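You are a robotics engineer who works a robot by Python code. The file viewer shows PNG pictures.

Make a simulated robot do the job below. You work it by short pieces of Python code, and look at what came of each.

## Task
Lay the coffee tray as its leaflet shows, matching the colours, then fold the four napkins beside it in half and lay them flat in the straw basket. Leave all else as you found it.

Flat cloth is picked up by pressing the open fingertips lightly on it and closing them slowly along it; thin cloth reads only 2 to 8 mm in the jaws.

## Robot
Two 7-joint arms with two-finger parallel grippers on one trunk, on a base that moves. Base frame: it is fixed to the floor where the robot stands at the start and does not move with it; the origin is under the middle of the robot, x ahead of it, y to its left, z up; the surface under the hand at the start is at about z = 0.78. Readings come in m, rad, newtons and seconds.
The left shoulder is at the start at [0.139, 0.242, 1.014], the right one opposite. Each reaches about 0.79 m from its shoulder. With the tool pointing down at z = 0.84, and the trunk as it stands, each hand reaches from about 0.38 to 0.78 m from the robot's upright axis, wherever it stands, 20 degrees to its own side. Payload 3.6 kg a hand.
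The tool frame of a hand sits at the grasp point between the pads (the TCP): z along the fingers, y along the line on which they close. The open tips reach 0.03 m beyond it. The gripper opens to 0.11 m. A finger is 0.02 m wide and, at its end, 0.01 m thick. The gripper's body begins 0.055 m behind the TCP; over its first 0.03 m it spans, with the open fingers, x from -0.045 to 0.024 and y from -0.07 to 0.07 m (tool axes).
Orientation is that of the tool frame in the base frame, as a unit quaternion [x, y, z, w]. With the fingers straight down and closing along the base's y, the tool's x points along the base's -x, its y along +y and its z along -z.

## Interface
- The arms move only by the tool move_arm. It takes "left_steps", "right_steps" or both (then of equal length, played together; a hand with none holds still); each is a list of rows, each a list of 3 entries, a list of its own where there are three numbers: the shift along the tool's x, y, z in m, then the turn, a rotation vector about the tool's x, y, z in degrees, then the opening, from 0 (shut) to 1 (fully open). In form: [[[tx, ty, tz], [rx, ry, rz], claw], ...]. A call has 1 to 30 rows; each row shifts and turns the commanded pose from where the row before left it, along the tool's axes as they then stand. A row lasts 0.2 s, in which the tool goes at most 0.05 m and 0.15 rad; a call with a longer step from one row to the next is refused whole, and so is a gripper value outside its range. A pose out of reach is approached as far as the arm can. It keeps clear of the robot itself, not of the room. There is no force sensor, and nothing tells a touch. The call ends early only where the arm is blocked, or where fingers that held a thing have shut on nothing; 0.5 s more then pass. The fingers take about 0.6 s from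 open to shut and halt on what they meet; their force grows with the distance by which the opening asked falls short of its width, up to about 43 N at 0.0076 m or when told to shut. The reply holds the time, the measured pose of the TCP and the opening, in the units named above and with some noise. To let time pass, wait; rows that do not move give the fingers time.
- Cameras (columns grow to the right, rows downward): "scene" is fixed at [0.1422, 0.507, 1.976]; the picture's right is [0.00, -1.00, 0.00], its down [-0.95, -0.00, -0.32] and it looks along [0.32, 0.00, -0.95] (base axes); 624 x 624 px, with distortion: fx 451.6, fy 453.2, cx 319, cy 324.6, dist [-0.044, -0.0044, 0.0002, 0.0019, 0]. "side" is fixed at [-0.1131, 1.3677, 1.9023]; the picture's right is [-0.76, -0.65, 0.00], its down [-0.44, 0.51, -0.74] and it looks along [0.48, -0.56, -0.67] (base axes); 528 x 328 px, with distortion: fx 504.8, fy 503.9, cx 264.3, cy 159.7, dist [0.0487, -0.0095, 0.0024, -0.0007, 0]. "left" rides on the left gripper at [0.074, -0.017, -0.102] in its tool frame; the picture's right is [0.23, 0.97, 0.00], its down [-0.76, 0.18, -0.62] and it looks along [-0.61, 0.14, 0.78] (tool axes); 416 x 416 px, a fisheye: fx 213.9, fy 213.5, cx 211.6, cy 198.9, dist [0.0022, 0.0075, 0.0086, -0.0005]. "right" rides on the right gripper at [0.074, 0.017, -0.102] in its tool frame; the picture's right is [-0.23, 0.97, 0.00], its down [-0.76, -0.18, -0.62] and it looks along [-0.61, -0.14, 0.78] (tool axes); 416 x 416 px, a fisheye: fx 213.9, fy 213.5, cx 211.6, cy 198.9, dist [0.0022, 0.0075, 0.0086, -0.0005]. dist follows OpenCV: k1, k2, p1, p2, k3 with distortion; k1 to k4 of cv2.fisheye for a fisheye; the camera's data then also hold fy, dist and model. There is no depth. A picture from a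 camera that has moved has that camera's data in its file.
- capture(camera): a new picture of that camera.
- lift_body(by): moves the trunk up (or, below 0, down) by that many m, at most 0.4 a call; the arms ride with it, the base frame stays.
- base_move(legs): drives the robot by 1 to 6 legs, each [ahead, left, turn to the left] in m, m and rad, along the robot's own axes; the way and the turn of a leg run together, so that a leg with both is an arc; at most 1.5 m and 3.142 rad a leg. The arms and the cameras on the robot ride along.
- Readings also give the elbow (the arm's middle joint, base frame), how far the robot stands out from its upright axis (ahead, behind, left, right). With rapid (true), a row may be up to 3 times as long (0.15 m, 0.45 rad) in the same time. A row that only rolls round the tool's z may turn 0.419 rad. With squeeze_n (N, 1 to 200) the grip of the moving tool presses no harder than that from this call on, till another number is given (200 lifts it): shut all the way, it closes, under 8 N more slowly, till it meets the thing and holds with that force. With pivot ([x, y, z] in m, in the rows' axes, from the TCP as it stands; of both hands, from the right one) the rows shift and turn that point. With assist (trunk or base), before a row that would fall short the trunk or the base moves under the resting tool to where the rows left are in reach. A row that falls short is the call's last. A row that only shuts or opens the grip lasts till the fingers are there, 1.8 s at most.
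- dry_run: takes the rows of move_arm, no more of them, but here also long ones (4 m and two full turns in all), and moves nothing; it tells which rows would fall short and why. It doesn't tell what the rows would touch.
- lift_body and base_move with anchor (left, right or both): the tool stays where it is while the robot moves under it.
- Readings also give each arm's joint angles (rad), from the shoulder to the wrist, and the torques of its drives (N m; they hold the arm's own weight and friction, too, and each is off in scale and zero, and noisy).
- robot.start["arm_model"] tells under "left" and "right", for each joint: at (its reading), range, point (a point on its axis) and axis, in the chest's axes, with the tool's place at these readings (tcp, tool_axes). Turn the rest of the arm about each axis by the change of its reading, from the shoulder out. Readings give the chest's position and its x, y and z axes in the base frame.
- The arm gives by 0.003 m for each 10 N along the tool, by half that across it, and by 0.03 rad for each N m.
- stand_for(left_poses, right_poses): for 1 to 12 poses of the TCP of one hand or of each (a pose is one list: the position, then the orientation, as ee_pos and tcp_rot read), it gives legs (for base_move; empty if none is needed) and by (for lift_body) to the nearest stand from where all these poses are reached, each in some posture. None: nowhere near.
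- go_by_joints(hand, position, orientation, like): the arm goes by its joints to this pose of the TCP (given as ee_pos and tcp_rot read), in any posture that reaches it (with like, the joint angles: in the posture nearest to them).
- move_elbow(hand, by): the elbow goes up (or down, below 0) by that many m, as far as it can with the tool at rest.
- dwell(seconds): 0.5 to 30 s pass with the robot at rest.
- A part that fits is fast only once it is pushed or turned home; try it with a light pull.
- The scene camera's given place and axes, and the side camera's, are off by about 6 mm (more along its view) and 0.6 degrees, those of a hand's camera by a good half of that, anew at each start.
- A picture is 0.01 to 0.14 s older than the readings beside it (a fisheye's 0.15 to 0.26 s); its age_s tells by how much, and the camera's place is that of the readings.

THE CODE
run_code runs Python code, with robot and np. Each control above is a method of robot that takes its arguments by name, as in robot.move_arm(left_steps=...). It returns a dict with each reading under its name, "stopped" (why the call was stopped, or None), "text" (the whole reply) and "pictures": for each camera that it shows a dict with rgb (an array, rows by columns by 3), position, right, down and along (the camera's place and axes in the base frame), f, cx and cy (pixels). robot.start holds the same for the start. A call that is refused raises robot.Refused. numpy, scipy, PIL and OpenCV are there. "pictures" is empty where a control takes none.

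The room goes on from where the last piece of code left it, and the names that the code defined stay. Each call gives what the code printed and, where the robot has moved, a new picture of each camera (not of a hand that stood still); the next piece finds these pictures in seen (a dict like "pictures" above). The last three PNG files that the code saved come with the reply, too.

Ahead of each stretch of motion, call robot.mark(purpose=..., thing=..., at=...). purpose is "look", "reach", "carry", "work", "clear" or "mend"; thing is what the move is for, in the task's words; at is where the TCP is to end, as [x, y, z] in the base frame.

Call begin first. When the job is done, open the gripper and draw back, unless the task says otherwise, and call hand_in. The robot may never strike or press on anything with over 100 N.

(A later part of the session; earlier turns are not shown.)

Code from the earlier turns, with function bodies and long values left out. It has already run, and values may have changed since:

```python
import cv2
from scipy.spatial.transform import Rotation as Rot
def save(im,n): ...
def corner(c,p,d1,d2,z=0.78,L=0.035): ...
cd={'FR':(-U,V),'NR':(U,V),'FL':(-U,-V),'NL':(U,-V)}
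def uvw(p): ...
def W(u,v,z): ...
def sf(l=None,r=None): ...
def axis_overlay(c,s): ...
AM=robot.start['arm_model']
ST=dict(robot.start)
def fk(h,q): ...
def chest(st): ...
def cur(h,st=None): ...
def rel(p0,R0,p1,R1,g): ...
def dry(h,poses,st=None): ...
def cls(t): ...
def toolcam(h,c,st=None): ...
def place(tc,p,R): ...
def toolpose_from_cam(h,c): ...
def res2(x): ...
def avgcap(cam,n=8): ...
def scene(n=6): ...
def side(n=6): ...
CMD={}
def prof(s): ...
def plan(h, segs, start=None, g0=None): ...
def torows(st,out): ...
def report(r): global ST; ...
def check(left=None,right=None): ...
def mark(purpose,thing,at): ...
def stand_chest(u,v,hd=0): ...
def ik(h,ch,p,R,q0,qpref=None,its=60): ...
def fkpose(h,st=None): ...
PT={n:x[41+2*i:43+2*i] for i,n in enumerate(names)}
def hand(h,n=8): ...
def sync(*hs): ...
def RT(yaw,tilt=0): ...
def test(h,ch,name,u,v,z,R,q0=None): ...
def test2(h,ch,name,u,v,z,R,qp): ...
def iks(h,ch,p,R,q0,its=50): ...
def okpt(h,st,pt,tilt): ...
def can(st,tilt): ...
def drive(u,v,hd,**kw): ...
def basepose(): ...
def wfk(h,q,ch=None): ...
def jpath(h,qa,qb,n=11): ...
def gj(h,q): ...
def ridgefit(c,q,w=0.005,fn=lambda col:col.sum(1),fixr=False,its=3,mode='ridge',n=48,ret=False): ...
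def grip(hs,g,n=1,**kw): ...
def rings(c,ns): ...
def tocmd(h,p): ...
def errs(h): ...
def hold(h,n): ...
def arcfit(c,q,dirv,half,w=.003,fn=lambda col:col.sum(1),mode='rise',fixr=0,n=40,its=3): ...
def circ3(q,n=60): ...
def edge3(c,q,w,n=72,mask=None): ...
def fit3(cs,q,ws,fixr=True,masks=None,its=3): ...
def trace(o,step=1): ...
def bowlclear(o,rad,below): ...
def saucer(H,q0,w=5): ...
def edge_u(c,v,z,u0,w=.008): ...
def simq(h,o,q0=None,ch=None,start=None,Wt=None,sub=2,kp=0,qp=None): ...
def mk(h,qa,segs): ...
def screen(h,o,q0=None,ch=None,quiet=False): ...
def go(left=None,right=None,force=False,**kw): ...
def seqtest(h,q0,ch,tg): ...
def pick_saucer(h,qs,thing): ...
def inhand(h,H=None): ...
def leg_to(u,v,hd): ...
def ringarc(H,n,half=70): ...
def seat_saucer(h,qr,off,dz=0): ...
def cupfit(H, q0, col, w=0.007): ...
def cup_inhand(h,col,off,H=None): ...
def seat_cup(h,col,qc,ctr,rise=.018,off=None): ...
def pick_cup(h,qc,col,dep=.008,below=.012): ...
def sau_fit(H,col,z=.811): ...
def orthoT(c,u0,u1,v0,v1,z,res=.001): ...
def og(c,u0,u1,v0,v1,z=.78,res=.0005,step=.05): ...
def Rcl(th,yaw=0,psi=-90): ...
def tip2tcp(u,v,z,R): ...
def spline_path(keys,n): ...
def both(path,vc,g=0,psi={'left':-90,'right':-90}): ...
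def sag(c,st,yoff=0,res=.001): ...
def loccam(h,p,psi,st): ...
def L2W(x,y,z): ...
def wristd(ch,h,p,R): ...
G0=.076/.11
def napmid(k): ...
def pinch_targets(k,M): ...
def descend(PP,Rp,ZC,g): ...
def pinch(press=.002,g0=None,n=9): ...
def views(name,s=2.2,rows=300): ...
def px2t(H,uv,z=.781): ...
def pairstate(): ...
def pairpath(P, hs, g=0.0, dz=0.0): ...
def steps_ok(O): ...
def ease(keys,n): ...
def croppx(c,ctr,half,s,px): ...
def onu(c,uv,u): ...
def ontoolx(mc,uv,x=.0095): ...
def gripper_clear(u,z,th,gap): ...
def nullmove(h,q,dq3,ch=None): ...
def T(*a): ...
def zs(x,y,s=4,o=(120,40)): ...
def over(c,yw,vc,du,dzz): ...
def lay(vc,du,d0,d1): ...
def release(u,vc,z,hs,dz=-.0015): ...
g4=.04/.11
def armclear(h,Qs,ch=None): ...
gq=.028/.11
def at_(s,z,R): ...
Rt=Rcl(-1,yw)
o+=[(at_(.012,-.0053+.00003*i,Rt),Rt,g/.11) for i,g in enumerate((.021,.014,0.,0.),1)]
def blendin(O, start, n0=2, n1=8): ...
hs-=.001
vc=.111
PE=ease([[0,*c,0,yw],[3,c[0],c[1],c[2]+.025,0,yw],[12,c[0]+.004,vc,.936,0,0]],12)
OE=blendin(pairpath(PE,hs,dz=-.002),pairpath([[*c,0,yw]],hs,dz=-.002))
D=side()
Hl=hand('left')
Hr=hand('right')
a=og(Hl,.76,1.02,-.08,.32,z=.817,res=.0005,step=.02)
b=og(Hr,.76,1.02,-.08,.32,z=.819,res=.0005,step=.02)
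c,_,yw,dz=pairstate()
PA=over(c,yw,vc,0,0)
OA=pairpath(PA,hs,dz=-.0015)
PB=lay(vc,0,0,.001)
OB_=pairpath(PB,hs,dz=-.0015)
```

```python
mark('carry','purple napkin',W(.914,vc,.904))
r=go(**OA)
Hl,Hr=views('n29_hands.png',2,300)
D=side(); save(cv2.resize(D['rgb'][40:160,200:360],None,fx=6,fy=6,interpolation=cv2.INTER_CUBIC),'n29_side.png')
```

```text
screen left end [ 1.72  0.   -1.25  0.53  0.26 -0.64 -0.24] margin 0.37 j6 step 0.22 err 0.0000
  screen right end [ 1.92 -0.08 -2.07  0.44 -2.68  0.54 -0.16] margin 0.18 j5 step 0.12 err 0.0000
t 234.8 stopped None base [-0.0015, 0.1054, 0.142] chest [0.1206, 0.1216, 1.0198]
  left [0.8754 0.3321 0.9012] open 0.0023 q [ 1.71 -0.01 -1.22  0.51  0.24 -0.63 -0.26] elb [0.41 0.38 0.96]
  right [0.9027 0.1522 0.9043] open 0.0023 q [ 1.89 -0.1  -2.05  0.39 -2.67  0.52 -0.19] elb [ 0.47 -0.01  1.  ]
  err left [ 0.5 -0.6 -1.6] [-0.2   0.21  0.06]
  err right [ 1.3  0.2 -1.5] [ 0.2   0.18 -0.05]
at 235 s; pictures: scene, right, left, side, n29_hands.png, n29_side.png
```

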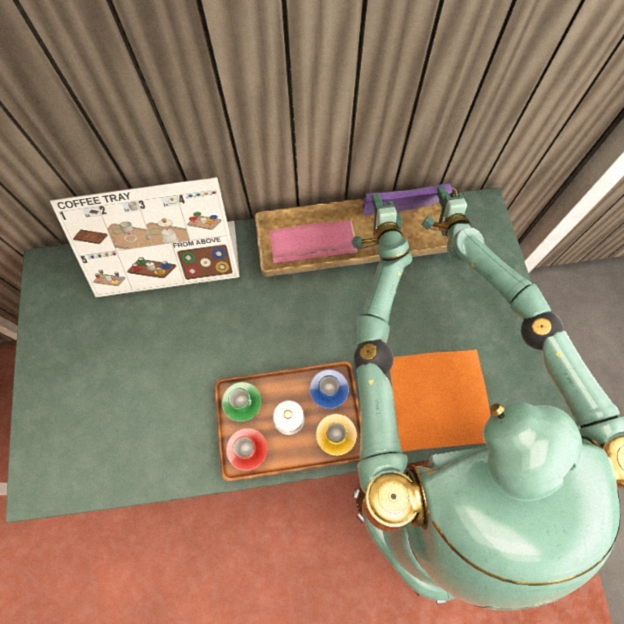

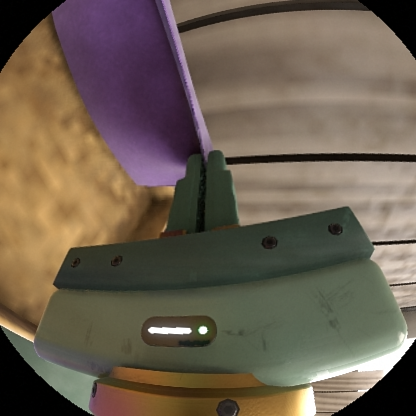

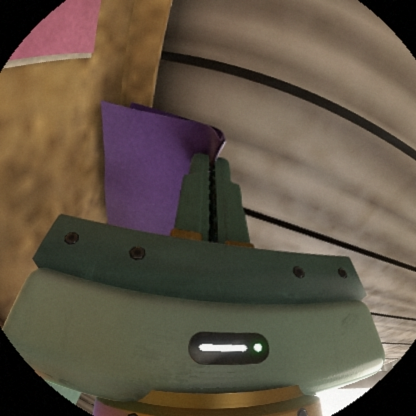

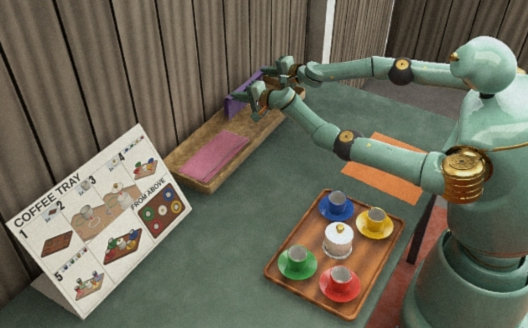

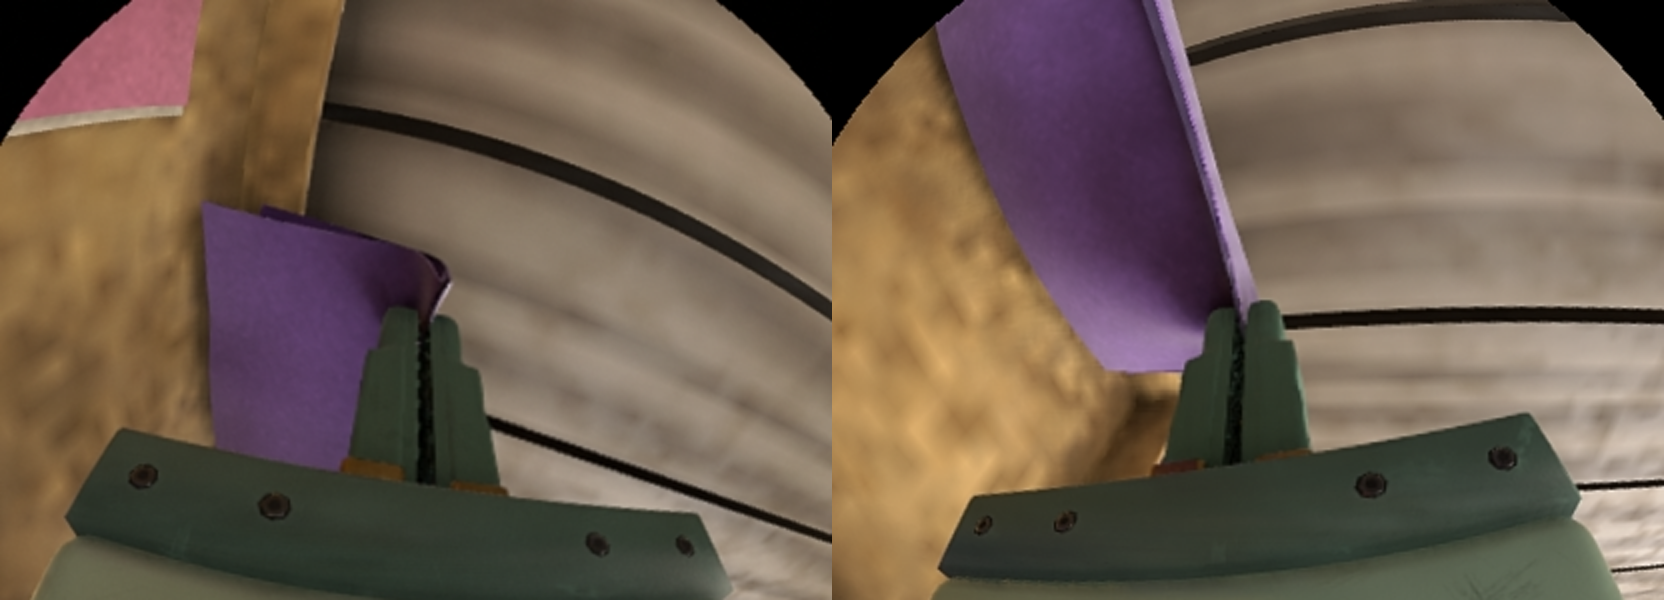

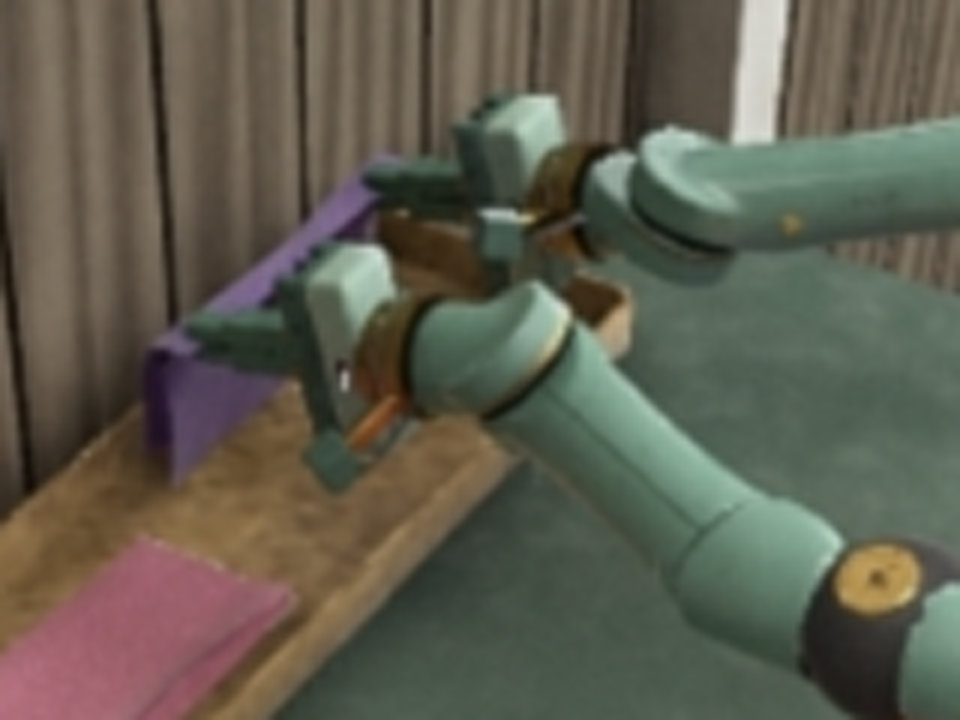

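```python
mark('carry','purple napkin',W(.836,vc,.822))
r=go(**OB_)
for h in OB_: errs(h)
Hl,Hr=views('n30_hands.png',2.2,300)
S=scene(); save(cv2.resize(S['rgb'][180:280,340:480],None,fx=7,fy=7,interpolation=cv2.INTER_CUBIC),'n30_scene.png')
```

```text
screen left end [ 1.68  0.01 -1.02  0.64  1.05 -1.35 -0.62] margin 0.39 j2 step 0.12 err 0.0000
  screen right end [ 1.95 -0.02 -1.95  0.57 -1.92  1.04 -1.13] margin 0.13 j5 step 0.14 err 0.0000
t 238.2 stopped None base [-0.0015, 0.1054, 0.142] chest [0.1206, 0.1216, 1.0198]
  left [0.7984 0.3217 0.8192] open 0.0023 q [ 1.67  0.01 -0.98  0.64  1.02 -1.36 -0.63] elb [0.41 0.39 0.95]
  right [0.8254 0.1412 0.8229] open 0.0023 q [ 1.95 -0.02 -1.93  0.56 -1.92  1.05 -1.14] elb [ 0.48 -0.04  1.01]
  err left [ 0.2  0.2 -1.6] [-0.02  0.08 -0.16]
  err right [ 0.7  0.5 -0.9] [0.02 0.24 0.2 ]
left fk [0.7981 0.3216 0.8201] fk-cmd [-0.1  0.1 -0.7] [ 0.08  0.01 -0.15] tq [21.77, -1.09, 4.02, 3.23, -0.24, 0.13, -0.03]
right fk [0.8248 0.1411 0.8231] fk-cmd [ 0.2  0.4 -0.7] [0.01 0.22 0.2 ] tq [19.75, 1.49, 3.28, -2.24, -0.15, -0.36, 0.19]
at 238 s; pictures: scene, right, left, side, n30_hands.png, n30_scene.png
```

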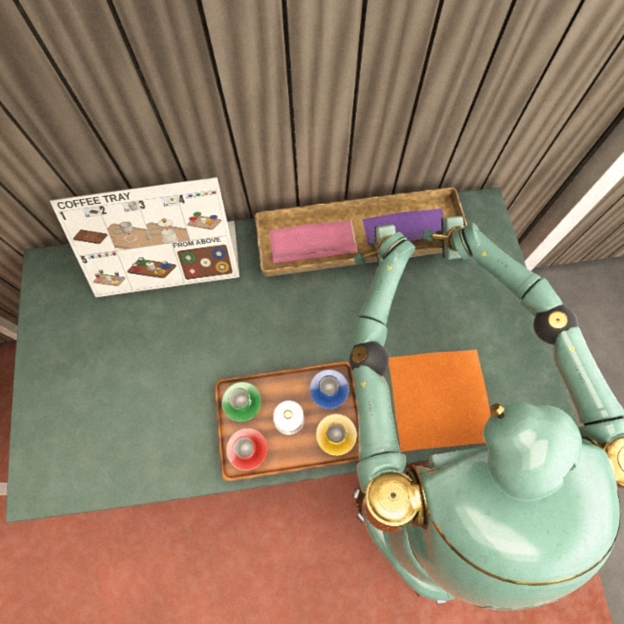

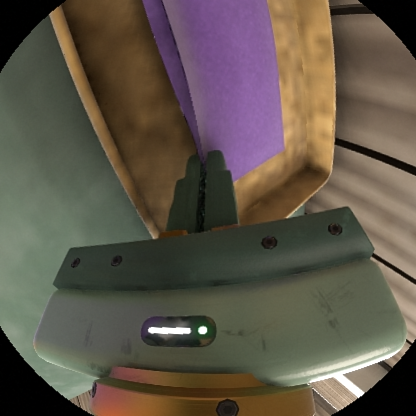

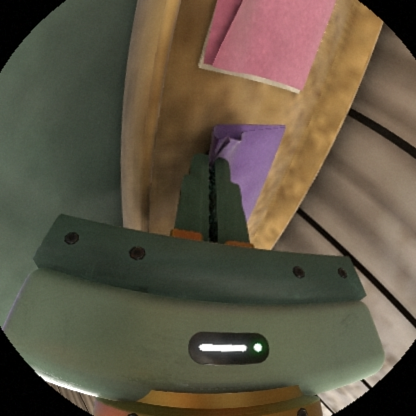

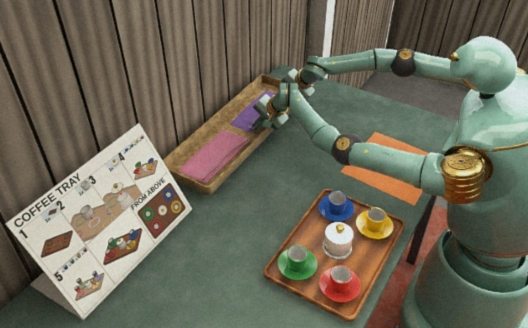

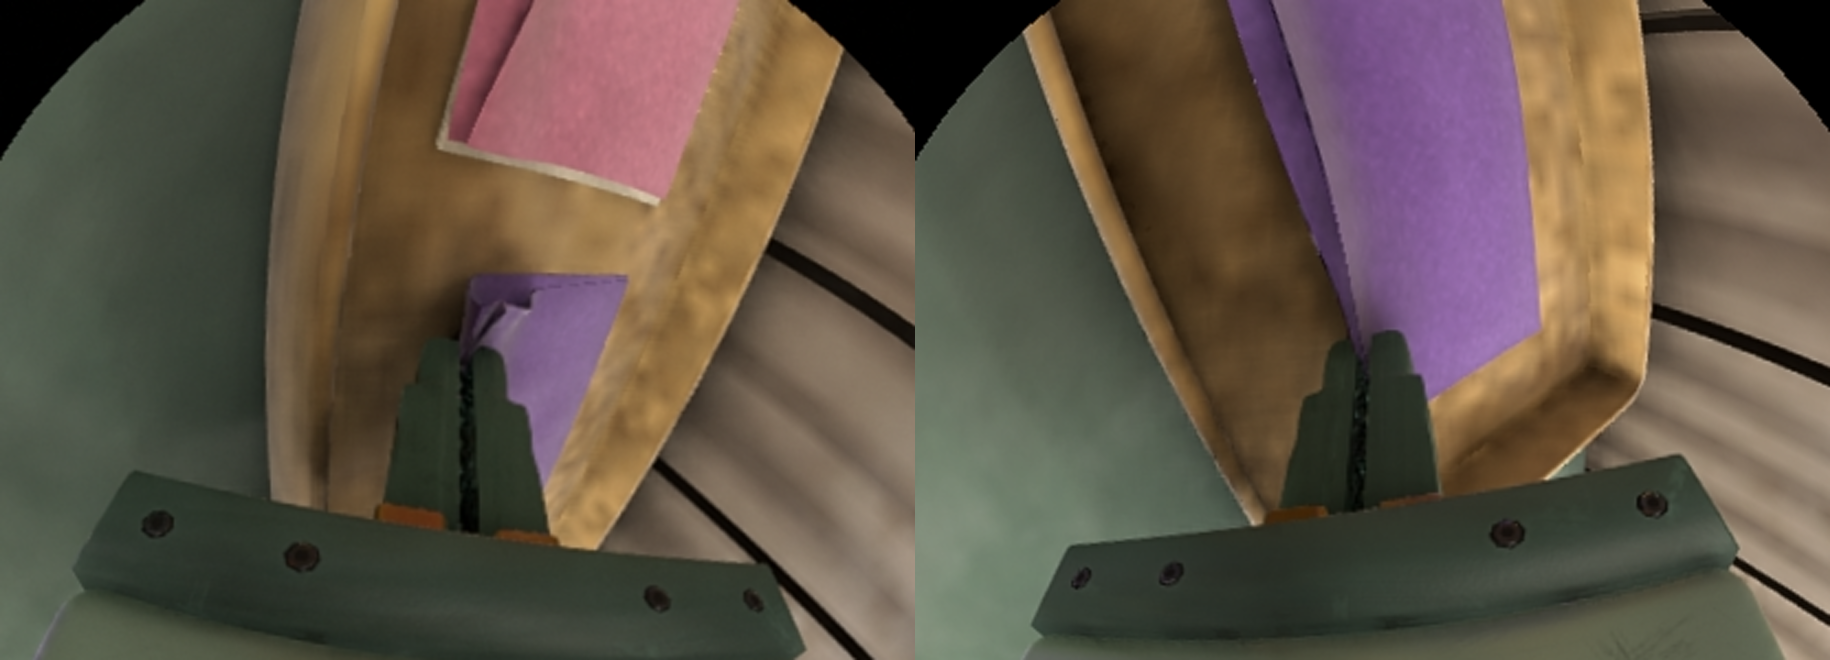

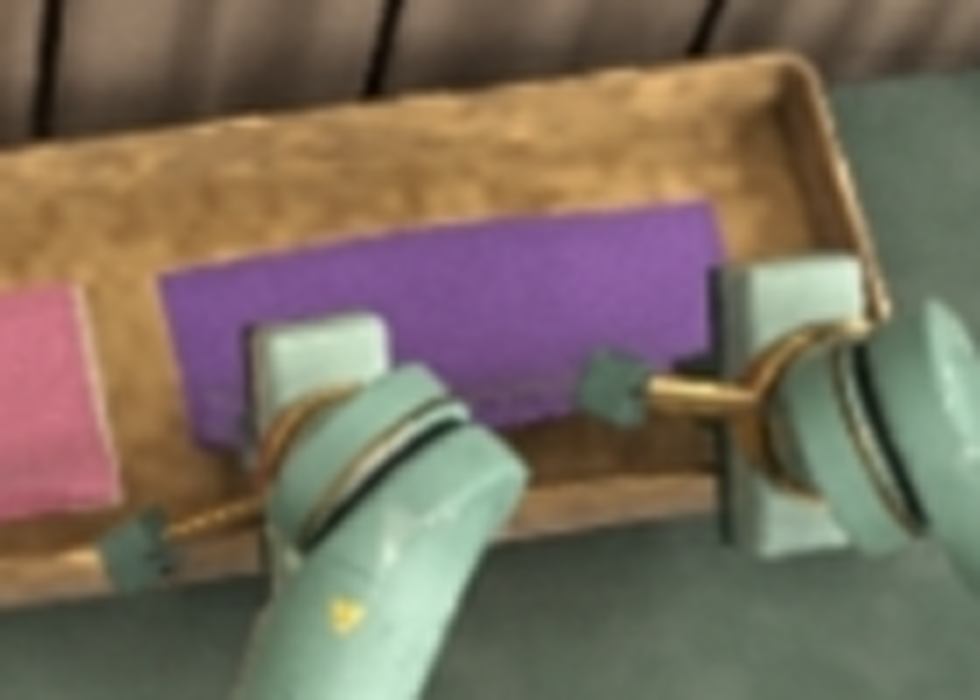

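```python
O=release(.854,vc,.798,hs); steps_ok(O)
mark('clear','purple napkin',W(.777,vc,.927))
r=go(**O)
Hl=hand('left',24);Hr=hand('right',24)
save(np.hstack([cv2.resize(Hl['rgb'][80:250,165:290],None,fx=6,fy=6,interpolation=cv2.INTER_CUBIC),cv2.resize(Hr['rgb'][0:170,165:290],None,fx=6,fy=6,interpolation=cv2.INTER_CUBIC)]),'n31_zoom.png')
a=og(Hl,.79,1.0,-.06,.28,z=.787,res=.0004); b=og(Hr,.79,1.0,-.06,.28,z=.787,res=.0004)
save(np.vstack([a,b]),'n31_ortho.png')
D=side(); save(cv2.resize(D['rgb'][65:175,190:320],None,fx=7,fy=7,interpolation=cv2.INTER_CUBIC),'n31_side.png')
```

```text
left 12 max step 0.0214 2.54
right 12 max step 0.0214 2.54
  screen left end [ 1.77  0.08 -0.85  0.93  1.38 -2.02 -0.31] margin 0.41 j2 step 0.12 err 0.0000
  screen right end [ 2.23  0.11 -1.94  0.88 -1.83  1.4  -1.2 ] margin 0.39 j2 step 0.08 err 0.0000
t 241.1 stopped None base [-0.0015, 0.1054, 0.142] chest [0.1211, 0.1216, 1.0186]
  left [0.7403 0.3132 0.9238] open 0.0405 q [ 1.78  0.1  -0.9   0.93  1.42 -1.99 -0.31] elb [0.41 0.42 0.99]
  right [0.7675 0.1318 0.927 ] open 0.04 q [ 2.23  0.11 -1.94  0.87 -1.82  1.4  -1.21] elb [ 0.47 -0.08  1.1 ]
  err left [ 1.   0.3 -1.7] [-0.22 -0.06 -0.16]
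  err right [ 1.7 -0.3 -1.5] [0.12 0.2  0.1 ]
at 241 s; pictures: scene, right, left, side, n31_zoom.png, n31_ortho.png, n31_side.png
```

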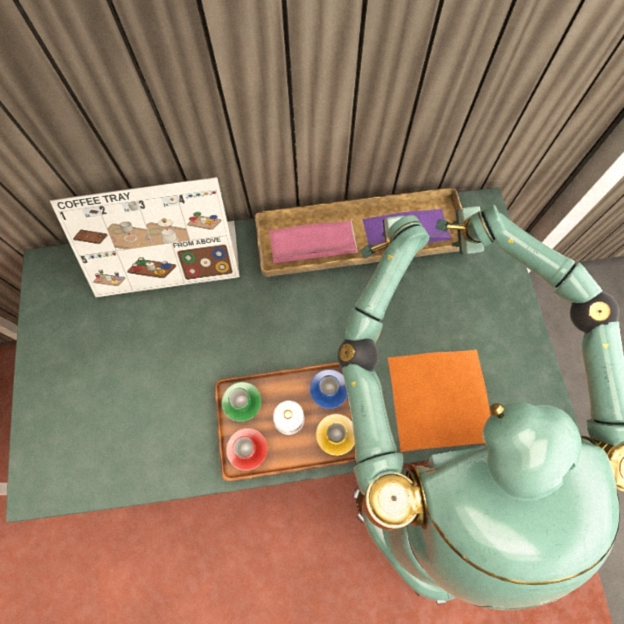

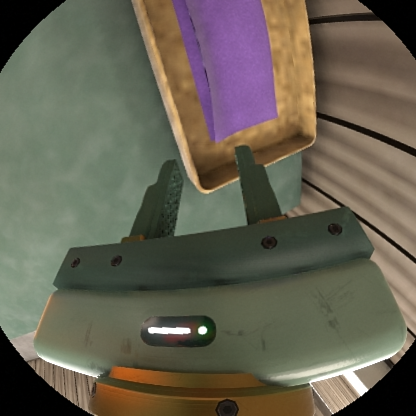

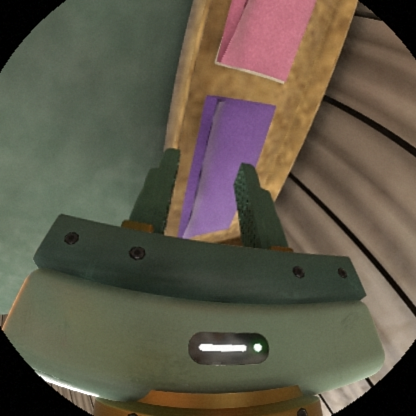

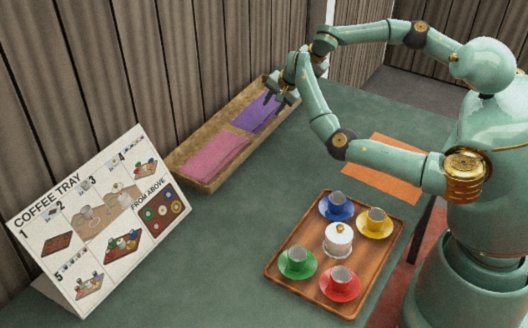

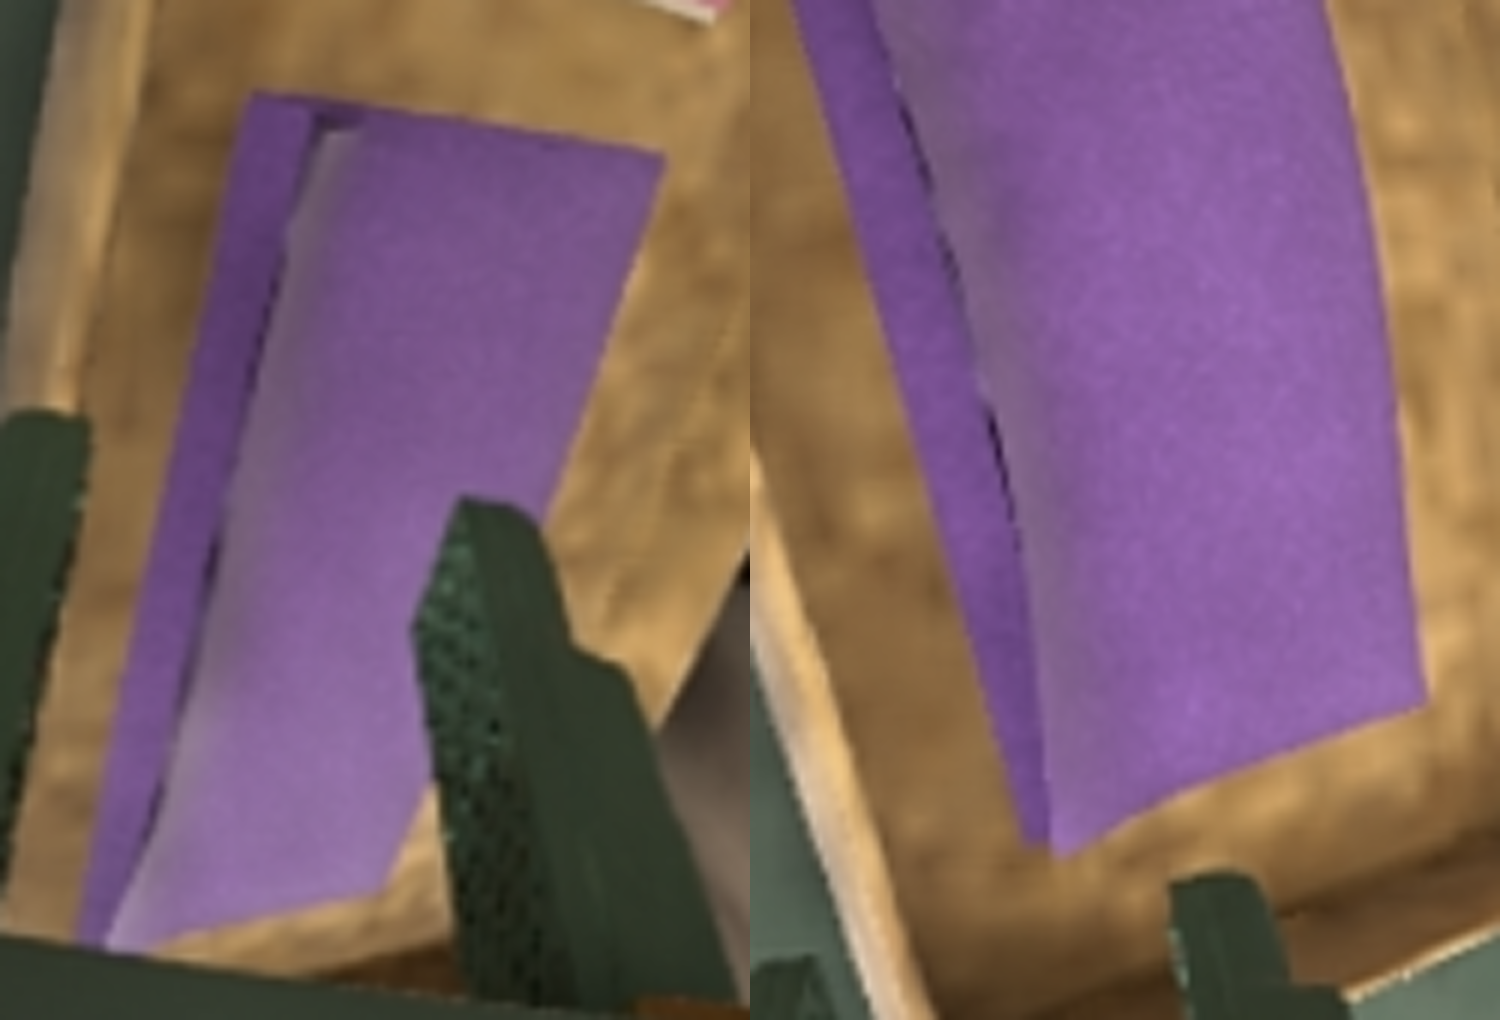

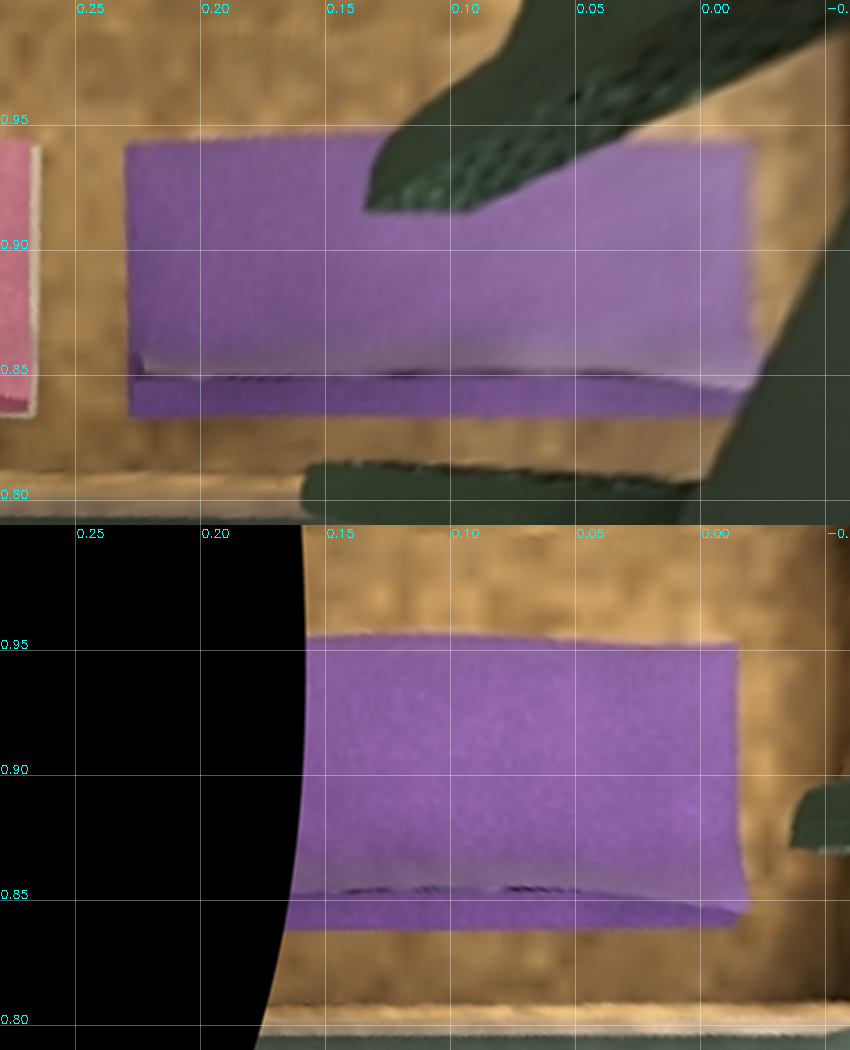

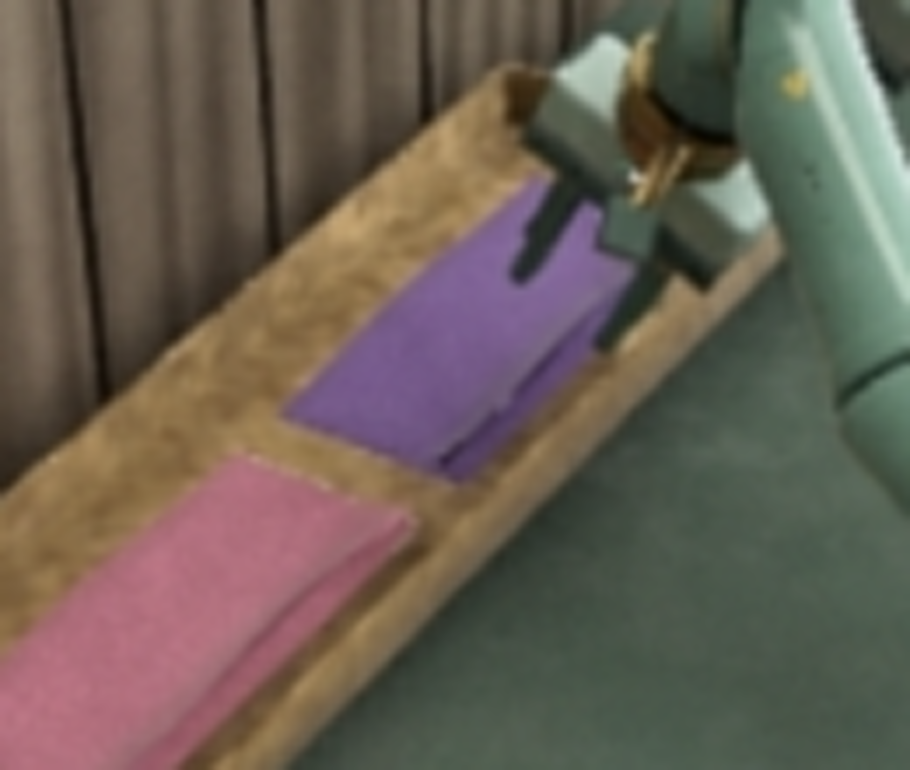

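```python
def seq(ub,ql=None,qr=None,quiet=False):
    ch=stand_chest(ub,.103,0) if abs(ub-.0153)>1e-6 else chest(ST)
    du=.0153-ub
    PC=ease([[0,.79,vc,.90,26,0,g4],[4,.70,vc+.003,.932,10,-.5,.06/.11],[7,.60,vc+.008,.94,1,-1.5,G0],[13,.373+du,.129,.935,0,-3.3,G0]],13)
    OC=pairpath(PC,.095,dz=-.002)
    OD=pairpath(ease([[0,.373+du,.129,.935,0,-3.3],[8,.373+du,.129,.778,0,-3.3]],8),.093,dz=-.002)
    OE=pairpath(ease([[0,.373+du,.129,.778,0,-3.3],[3,.373+du,.129,.803,0,-3.3],[10,.385+du,.129,.905,0,-2],[13,.445+du,.125,.932,0,-1],[20,.645,vc,.937,0,0]],20),.093,dz=-.002)
    for h,q in(('left',ql),('right',qr)):
        for nm,o in(('back',OC[h]),('down',OD[h]),('up',OE[h]),('lay',OA[h]+OB_[h])):
            print(nm,end=''); ok,Qs=screen(h,o,q0=q); q=Qs[-1]
            if h=='left': print('     clear',armclear(h,Qs,ch if nm in('down','up') else None))
    return OC
print('base as is'); seq(.0153)
print('base back 4.5 cm'); seq(-.03);
```

```text
base as is
back  screen left end [ 2.14  0.62 -1.22  2.34  2.83 -2.21  0.96] margin 0.03 j5 step 0.26 err 0.0000
     clear (np.float64(0.145), array([0.44 , 0.351, 0.992]))
down  screen left end [ 1.63  0.63 -1.37  2.47  2.24 -2.21  0.96] margin 0.04 j4 step 0.11 err 0.0000
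     clear (np.float64(0.066), array([0.416, 0.504, 0.942]))
up  screen left end [ 1.98  0.26 -1.18  1.2   2.54 -2.6   0.42] margin 0.04 j4 step 0.17 err 0.0000
     clear (np.float64(0.066), array([0.416, 0.504, 0.942]))
lay  screen left end [ 1.66  0.   -0.93  0.64  0.98 -1.38 -0.63] margin 0.25 j6 step 0.26 err 0.0000
     clear (np.float64(0.108), array([0.461, 0.337, 0.944]))
back  screen right end [ 2.54  0.47 -1.6   2.26 -1.49  1.71 -0.29] margin 0.25 j4 step 0.20 err 0.0000
down  screen right end [ 2.25  0.36 -1.91  2.39 -1.91  1.42  0.04] margin 0.12 j4 step 0.08 err 0.0000
up  screen right end [ 2.42  0.22 -1.96  1.16 -1.61  1.87 -1.33] margin 0.12 j4 step 0.17 err 0.0000
lay  screen right end [ 1.94 -0.01 -1.9   0.58 -1.97  1.07 -1.13] margin 0.08 j5 step 0.13 err 0.0000
base back 4.5 cm
back  screen left end [ 2.1   0.61 -1.25  2.2   2.79 -2.3   0.87] margin 0.07 j5 step 0.26 err 0.0000
     clear (np.float64(0.145), array([0.44 , 0.351, 0.992]))
down  screen left end [ 1.59  0.63 -1.3   2.32  2.25 -2.27  0.83] margin 0.09 j5 step 0.10 err 0.0000
     clear (np.float64(0.06), array([0.367, 0.505, 0.936]))
up  screen left end [ 1.98  0.26 -1.18  1.2   2.55 -2.6   0.42] margin 0.13 j5 step 0.14 err 0.0000
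     clear (np.float64(0.06), array([0.367, 0.505, 0.936]))
lay  screen left end [ 1.66  0.   -0.93  0.64  0.98 -1.38 -0.63] margin 0.25 j6 step 0.26 err 0.0000
     clear (np.float64(0.108), array([0.461, 0.337, 0.944]))
back  screen right end [ 2.53  0.47 -1.68  2.13 -1.54  1.73 -0.45] margin 0.38 j4 step 0.17 err 0.0000
down  screen right end [ 2.23  0.4  -1.92  2.25 -1.89  1.44 -0.14] margin 0.26 j4 step 0.07 err 0.0000
up  screen right end [ 2.41  0.22 -1.96  1.16 -1.62  1.87 -1.33] margin 0.26 j4 step 0.13 err 0.0000
lay  screen right end [ 1.94 -0.01 -1.9   0.58 -1.97  1.07 -1.13] margin 0.08 j5 step 0.13 err 0.0000
at 241 s; pictures: none, as the robot has not moved
```

```python
def seq(ub,q,h,zh=.935):
    ch=stand_chest(ub,.103,0) if abs(ub-.0153)>1e-6 else chest(ST)
    du=.0153-ub
    PC=ease([[0,.79,vc,.90,26,0,g4],[4,.70,vc+.003,max(zh-.003,.91),10,-.5,.06/.11],[7,.60,vc+.008,max(zh+.003,.91),1,-1.5,G0],[13,.373+du,.129,zh,0,-3.3,G0]],13)
    OC=pairpath(PC,.095,dz=-.002)
    OD=pairpath(ease([[0,.373+du,.129,zh,0,-3.3],[8,.373+du,.129,.778,0,-3.3]],8),.093,dz=-.002)
    OE=pairpath(ease([[0,.373+du,.129,.778,0,-3.3],[3,.373+du,.129,.803,0,-3.3],[10,.385+du,.129,.905,0,-2],[13,.445+du,.125,.932,0,-1],[20,.645,vc,.937,0,0]],20),.093,dz=-.002)
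    rg=np.array(AM[h]['range']); out=[]
    for nm,o in(('back',OC[h]),('down',OD[h]),('up',OE[h]),('lay',OA[h]+OB_[h])):
        Qs,e=simq(h,o,q); q=Qs[-1]; mg=np.minimum(Qs-rg[:,0],rg[:,1]-Qs)[1:].min(0)
        out.append('%s m%.2f j%d e%.3f'%(nm,mg.min(),mg.argmin()+1,e)+(' c%.3f'%armclear(h,Qs,ch if nm in('down','up') else None)[0] if h=='left' else ''))
    print('   ',' | '.join(out)); return OC
ql=ST['left_joint angles']; print(ST['left_elbow'])
for d in(-.3,-.5,-.7,-.9):
    q,el=nullmove('left',ql,d); print(d,q.round(2),el.round(3))
    for ub,zh in((.0153,.935),(.0153,.89),(-.03,.935),(-.03,.89)):
        print(ub,zh,end=''); seq(ub,q,'left',zh)
```

```text
[0.412, 0.4161, 0.9899]
-0.3 [ 1.9   0.16 -1.2   0.93  1.62 -1.83 -0.3 ] [0.41  0.432 1.02 ]
0.0153 0.935    back m0.10 j5 e0.000 c0.168 | down m0.04 j4 e0.000 c0.109 | up m0.04 j4 e0.000 c0.109 | lay m0.40 j5 e0.000 c0.122
0.0153 0.89    back m0.11 j4 e0.000 c0.168 | down m0.04 j4 e0.000 c0.107 | up m0.04 j4 e0.000 c0.107 | lay m0.41 j5 e0.000 c0.121
-0.03 0.935    back m0.14 j5 e0.000 c0.168 | down m0.16 j5 e0.000 c0.103 | up m0.20 j4 e0.000 c0.103 | lay m0.40 j5 e0.000 c0.122
-0.03 0.89    back m0.25 j4 e0.000 c0.168 | down m0.20 j4 e0.000 c0.102 | up m0.20 j4 e0.000 c0.102 | lay m0.41 j5 e0.000 c0.122
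-0.5 [ 1.99  0.19 -1.4   0.93  1.74 -1.71 -0.31] [0.407 0.438 1.041]
0.0153 0.935    back m0.13 j5 e0.000 c0.177 | down m0.04 j4 e0.000 c0.142 | up m0.04 j4 e0.000 c0.142 | lay m0.37 j5 e0.000 c0.134
0.0153 0.89    back m0.11 j4 e0.000 c0.177 | down m0.04 j4 e0.000 c0.141 | up m0.04 j4 e0.000 c0.141 | lay m0.37 j5 e0.000 c0.134
-0.03 0.935    back m0.17 j5 e0.000 c0.177 | down m0.20 j5 e0.000 c0.136 | up m0.20 j4 e0.000 c0.136 | lay m0.37 j5 e0.000 c0.134
-0.03 0.89    back m0.25 j4 e0.000 c0.177 | down m0.20 j4 e0.000 c0.136 | up m0.20 j4 e0.000 c0.136 | lay m0.37 j5 e0.000 c0.134
-0.7 [ 2.08  0.19 -1.6   0.93  1.87 -1.59 -0.33] [0.404 0.439 1.063]
0.0153 0.935    back m0.16 j5 e0.000 c0.186 | down m0.04 j4 e0.000 c0.173 | up m0.04 j4 e0.000 c0.173 | lay m0.32 j5 e0.000 c0.147
0.0153 0.89    back m0.11 j4 e0.000 c0.186 | down m0.04 j4 e0.000 c0.172 | up m0.04 j4 e0.000 c0.172 | lay m0.32 j5 e0.000 c0.147
-0.03 0.935    back m0.19 j5 e0.000 c0.186 | down m0.20 j4 e0.000 c0.168 | up m0.20 j4 e0.000 c0.168 | lay m0.32 j5 e0.000 c0.147
-0.03 0.89    back m0.25 j4 e0.000 c0.186 | down m0.20 j4 e0.000 c0.169 | up m0.20 j4 e0.000 c0.169 | lay m0.32 j5 e0.000 c0.147
-0.9 [ 2.17  0.18 -1.8   0.93  2.   -1.47 -0.37] [0.4   0.435 1.084]
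0.0153 0.935    back m0.17 j5 e0.000 c0.194 | down m0.04 j4 e0.000 c0.196 | up m0.04 j4 e0.000 c0.196 | lay m0.25 j5 e0.000 c0.159
0.0153 0.89    back m0.11 j4 e0.000 c0.194 | down m0.04 j4 e0.000 c0.196 | up m0.04 j4 e0.000 c0.196 | lay m0.25 j5 e0.000 c0.159
-0.03 0.935    back m0.20 j5 e0.000 c0.194 | down m0.20 j4 e0.000 c0.199 | up m0.20 j4 e0.000 c0.199 | lay m0.25 j5 e0.000 c0.159
-0.03 0.89    back m0.25 j4 e0.000 c0.194 | down m0.20 j4 e0.000 c0.199 | up m0.20 j4 e0.000 c0.199 | lay m0.25 j5 e0.000 c0.159
at 241 s; pictures: none, as the robot has not moved
```

```python
mark('reach','orange napkin',W(.373,.129,.81))
r=robot.move_elbow(hand='left',by=.065); report(r); errs('left')
OC=seq(.0153,ST['left_joint angles'],'left',.925); seq(.0153,ST['right_joint angles'],'right',.925)
OD=pairpath(ease([[0,.373,.129,.925,0,-3.3,G0],[8,.373,.129,.778,0,-3.3,G0]],8),.093,dz=-.002)
t=check(left=OC['left']+OD['left'],right=OC['right']+OD['right']); print(t)
steps_ok(OC)
if 'fall short' not in t:
    r=go(**OC)
    views('n32_hands.png',2,416)
```

```text
t 242.4 stopped None base [-0.0016, 0.1054, 0.142] chest [0.1211, 0.1216, 1.0191]
  left [0.7398 0.3127 0.924 ] open 0.0405 q [ 2.03  0.19 -1.5   0.93  1.8  -1.66 -0.32] elb [0.4  0.44 1.05]
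  right [0.7676 0.1326 0.9272] open 0.04 q [ 2.24  0.1  -1.98  0.87 -1.77  1.38 -1.2 ] elb [ 0.47 -0.08  1.1 ]
left fk [0.7392 0.312  0.9247] fk-cmd [-0.1 -0.9 -0.7] [ 0.18  0.08 -0.16] tq [20.16, 0.85, 6.35, -0.54, -0.23, -0.02, -0.04]
    back m0.16 j4 e0.000 c0.182 | down m0.04 j4 e0.000 c0.157 | up m0.04 j4 e0.000 c0.157 | lay m0.35 j5 e0.000 c0.141
    back m0.23 j4 e0.000 | down m0.12 j4 e0.000 | up m0.12 j4 e0.000 | lay m0.12 j5 e0.000
every row is in reach
left 13 max step 0.0491 5.29
right 13 max step 0.0504 5.29
  screen left end [ 2.42  0.66 -1.55  2.35  2.67 -1.85  0.64] margin 0.16 j4 step 0.20 err 0.0000
  screen right end [ 2.57  0.46 -1.66  2.28 -1.47  1.63 -0.27] margin 0.23 j4 step 0.20 err 0.0000
Traceback (most recent call last):
  File "code127", line 8, in <module>
    r=go(**OC)
  File "code42", line 10, in go
    return _go(left,right,force,**kw)
  File "code13", line 69, in go
    r=robot.move_arm(**{h+'_steps':torows(CMD[h],o[i:i+30]) for h,o in O.items()},**kw)
Refused: row 10 steps farther than a row can; nothing moved
at 242 s; pictures: scene, side
```

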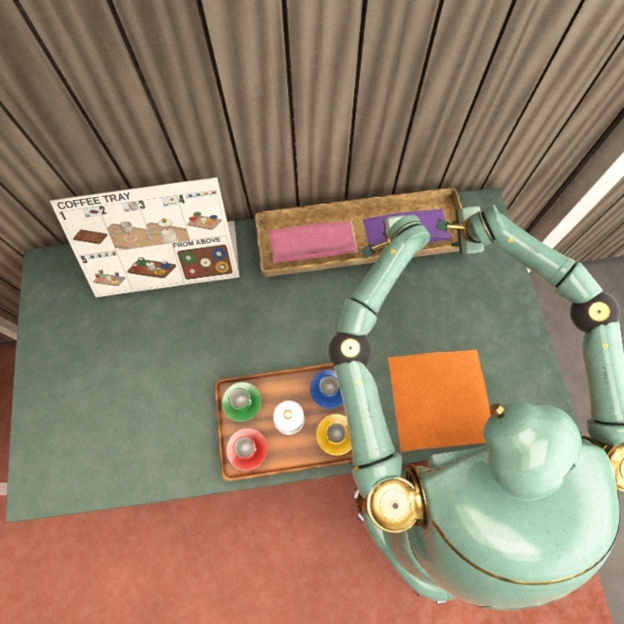

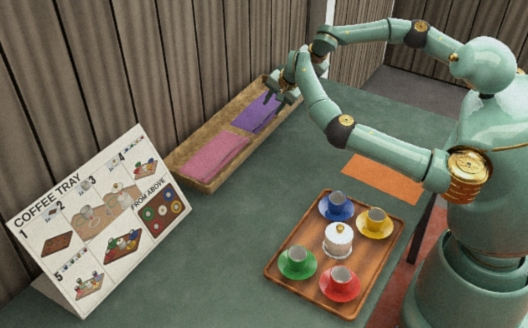

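```python
PC=ease([[0,.79,vc,.90,26,0,g4],[4,.70,vc+.003,.922,10,-.5,.06/.11],[7,.60,vc+.008,.928,1,-1.5,G0],[14,.373,.129,.925,0,-3.3,G0]],14)
OC=pairpath(PC,.095,dz=-.002); steps_ok(OC)
r=go(**OC)
views('n32_hands.png',2,416)
M=napmid('o'); PP,yw=pinch_targets('o',M); print({h:uvw(PP[h]) for h in PP},yw)
```

```text
left 14 max step 0.0424 5.29
right 14 max step 0.0435 5.29
  screen left end [ 2.42  0.66 -1.55  2.35  2.67 -1.85  0.64] margin 0.16 j4 step 0.18 err 0.0000
  screen right end [ 2.57  0.46 -1.66  2.28 -1.47  1.63 -0.27] margin 0.23 j4 step 0.17 err 0.0000
t 245.7 stopped None base [-0.0015, 0.1054, 0.142] chest [0.121, 0.1215, 1.0186]
  left [0.3419 0.276  0.9513] open 0.0766 q [ 2.44  0.66 -1.57  2.36  2.67 -1.83  0.63] elb [0.31 0.56 1.15]
  right [0.3602 0.0873 0.9561] open 0.0757 q [ 2.55  0.46 -1.63  2.28 -1.49  1.66 -0.27] elb [ 0.42 -0.19  1.18]
  err left [-0.1 -0.4 -1.7] [ 0.33 -0.15  0.15]
  err right [ 1.5  0.2 -0.9] [ 0.33 -0.15  0.23]
left [array([-4.8, -1.9]), array([-3.2, -1.1])] len 0.2496 dz -0.0018 mid [0.3764 0.2526] fixed cam mid [0.3805 0.2538]
right [array([0.4, 2.1]), array([-0.4,  2.1])] len 0.2527 dz 0.0009 mid [0.3662 0.0058] fixed cam mid [0.3659 0.0034]
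{'left': array([0.3746, 0.2227]), 'right': array([0.368 , 0.0357])} -3.3435946928534217
at 246 s; pictures: scene, right, left, side, n32_hands.png
```

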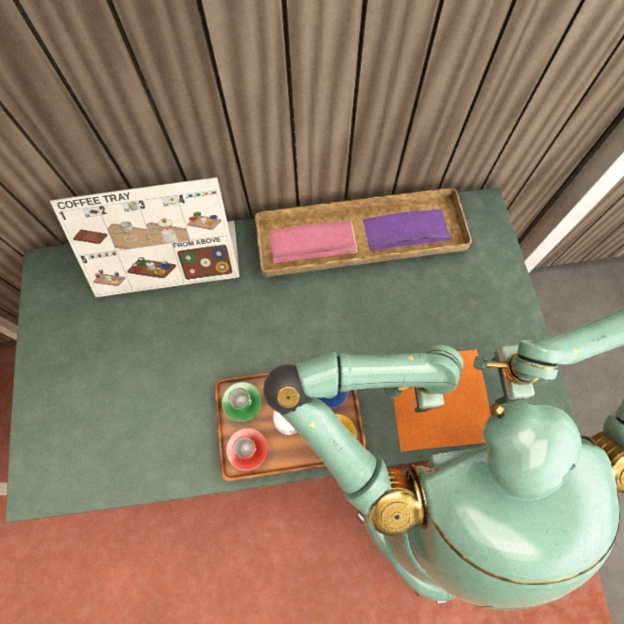

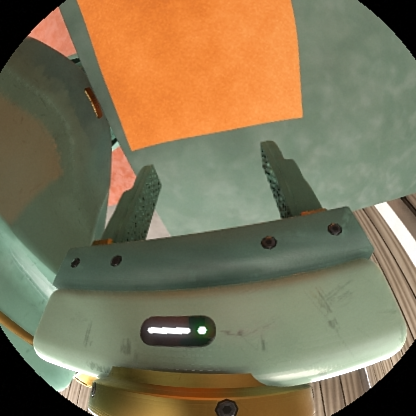

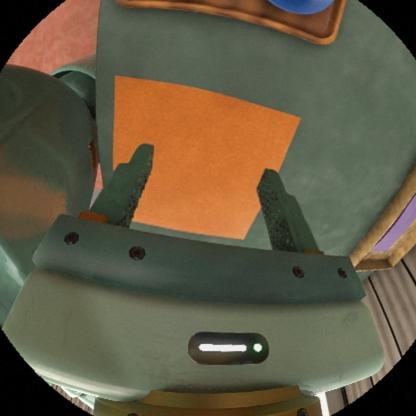

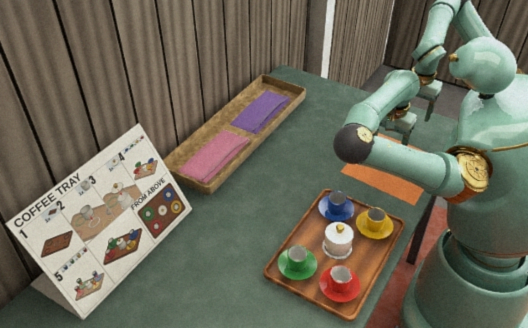

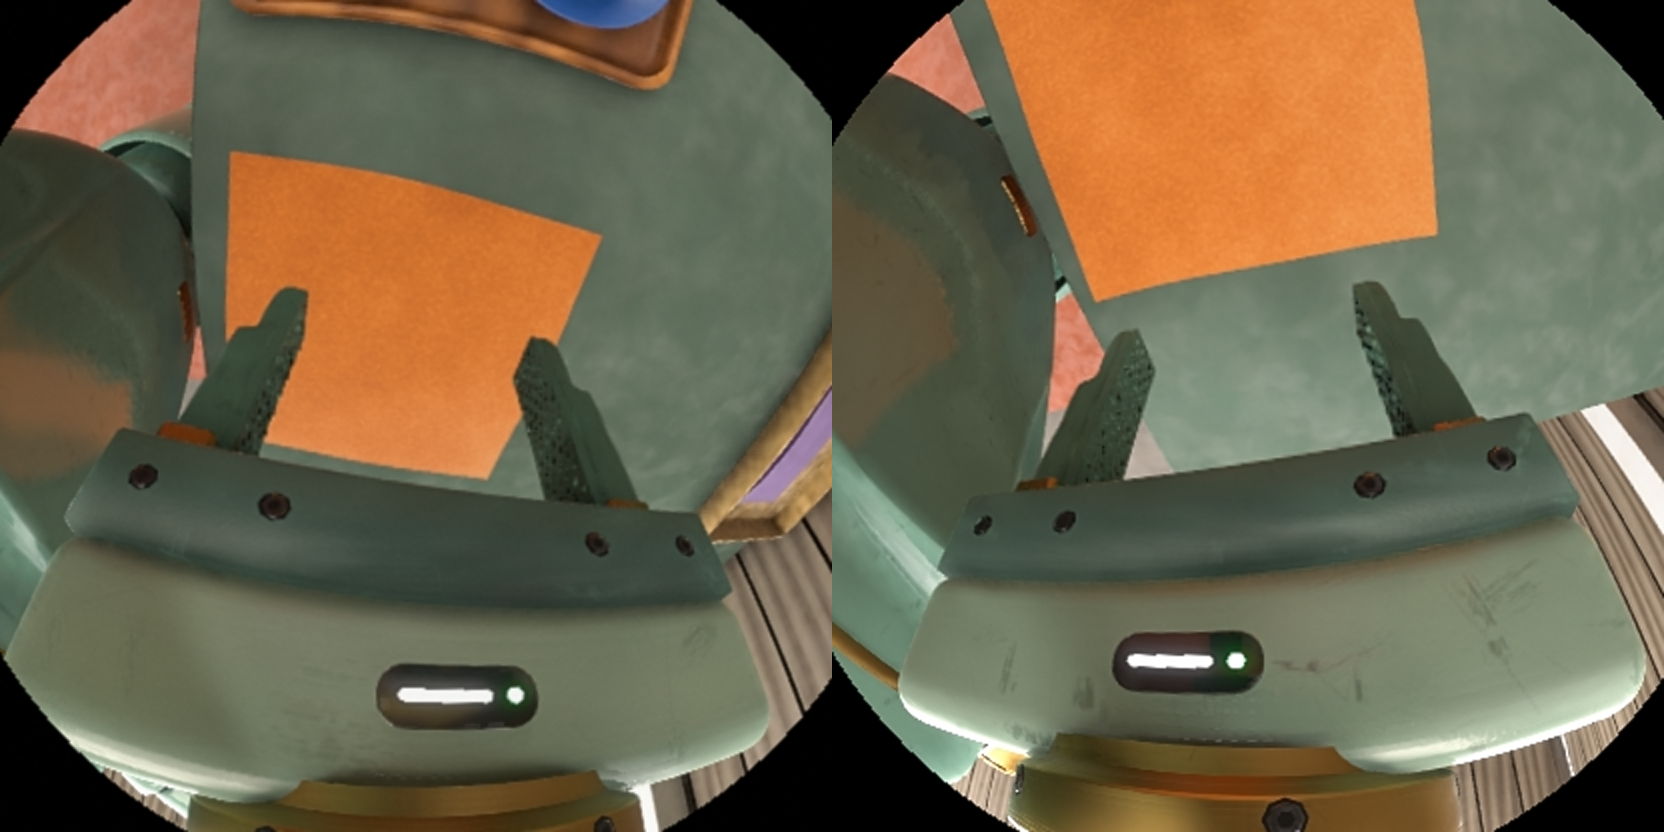

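```python
PP['right']=PP['right']+W(.0015,0,0)[:2]
O={}
for h,zc,th in(('left',.8075,-.35),('right',.8095,0)):
    R_=Rcl(th,yw); pt=np.array([*PP[h],zc-.03])-R_[:,2]*.03
    O[h]=plan(h,[dict(p=pt+[0,0,.012],R=R_,g=G0,v=.04,n=4),dict(p=pt,v=.005,ov=.7,n=3.5)])
print(armclear('left',screen('left',O['left'])[1]))
mark('reach','orange napkin',[*((PP['left']+PP['right'])/2),.81])
r=go(**O)
for h in O: errs(h)
Hl,Hr=views('n33_hands.png',2,300)
for h,H,s in(('left',Hl,'L'),('right',Hr,'R')):
    z=H['tp'][2]-.03; C=[]
    for n in 'NF':
        q=PT['o'+n+s].copy(); q=corner(H,q,*cd[n+s],z=z); q=corner(H,q,*cd[n+s],z=z); C.append(uvw(q))
    print(h,np.round(C,4),'mid-tcp',(C[0]+C[1])/2-uvw(H['tp']))
```

```text
screen left end [ 2.04  0.63 -1.76  2.48  2.07 -1.7   0.73] margin 0.04 j4 step 0.16 err 0.0000
(np.float64(0.161), array([0.374, 0.476, 1.037]))
  screen left end [ 2.04  0.63 -1.76  2.48  2.07 -1.7   0.73] margin 0.04 j4 step 0.16 err 0.0000
  screen right end [ 2.27  0.36 -1.93  2.39 -1.89  1.39  0.05] margin 0.13 j4 step 0.11 err 0.0000
t 248.6 stopped None base [-0.0015, 0.1054, 0.142] chest [0.1201, 0.121, 1.0193]
  left [0.3401 0.2743 0.8107] open 0.0754 q [ 2.05  0.63 -1.75  2.48  2.08 -1.72  0.74] elb [0.35 0.56 1.04]
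  right [0.3613 0.0902 0.8127] open 0.0757 q [ 2.28  0.35 -1.92  2.38 -1.89  1.39  0.04] elb [ 0.47 -0.16  1.11]
  err left [ 1.6 -0.4  3.2] [ 0.2  -0.5   0.19]
  err right [0.9 1.3 3.2] [ 0.1  -0.4  -0.05]
left fk [0.34   0.274  0.8115] fk-cmd [ 1.4 -0.7  4. ] [ 0.28 -0.65  0.16] tq [7.19, -0.58, 2.05, 1.75, 0.89, 0.16, -0.1]
right fk [0.3606 0.0899 0.8131] fk-cmd [0.2 1.  3.6] [ 0.12 -0.46  0.05] tq [8.75, 0.24, 3.26, 0.08, 0.19, -0.28, 0.25]
left [[0.2597 0.2617]
 [0.4875 0.2462]] mid-tcp [-0.0025  0.0321]
right [[ 0.244   0.0123]
 [ 0.4921 -0.0001]] mid-tcp [-0.0018 -0.0306]
at 249 s; pictures: scene, right, left, side, n33_hands.png
```

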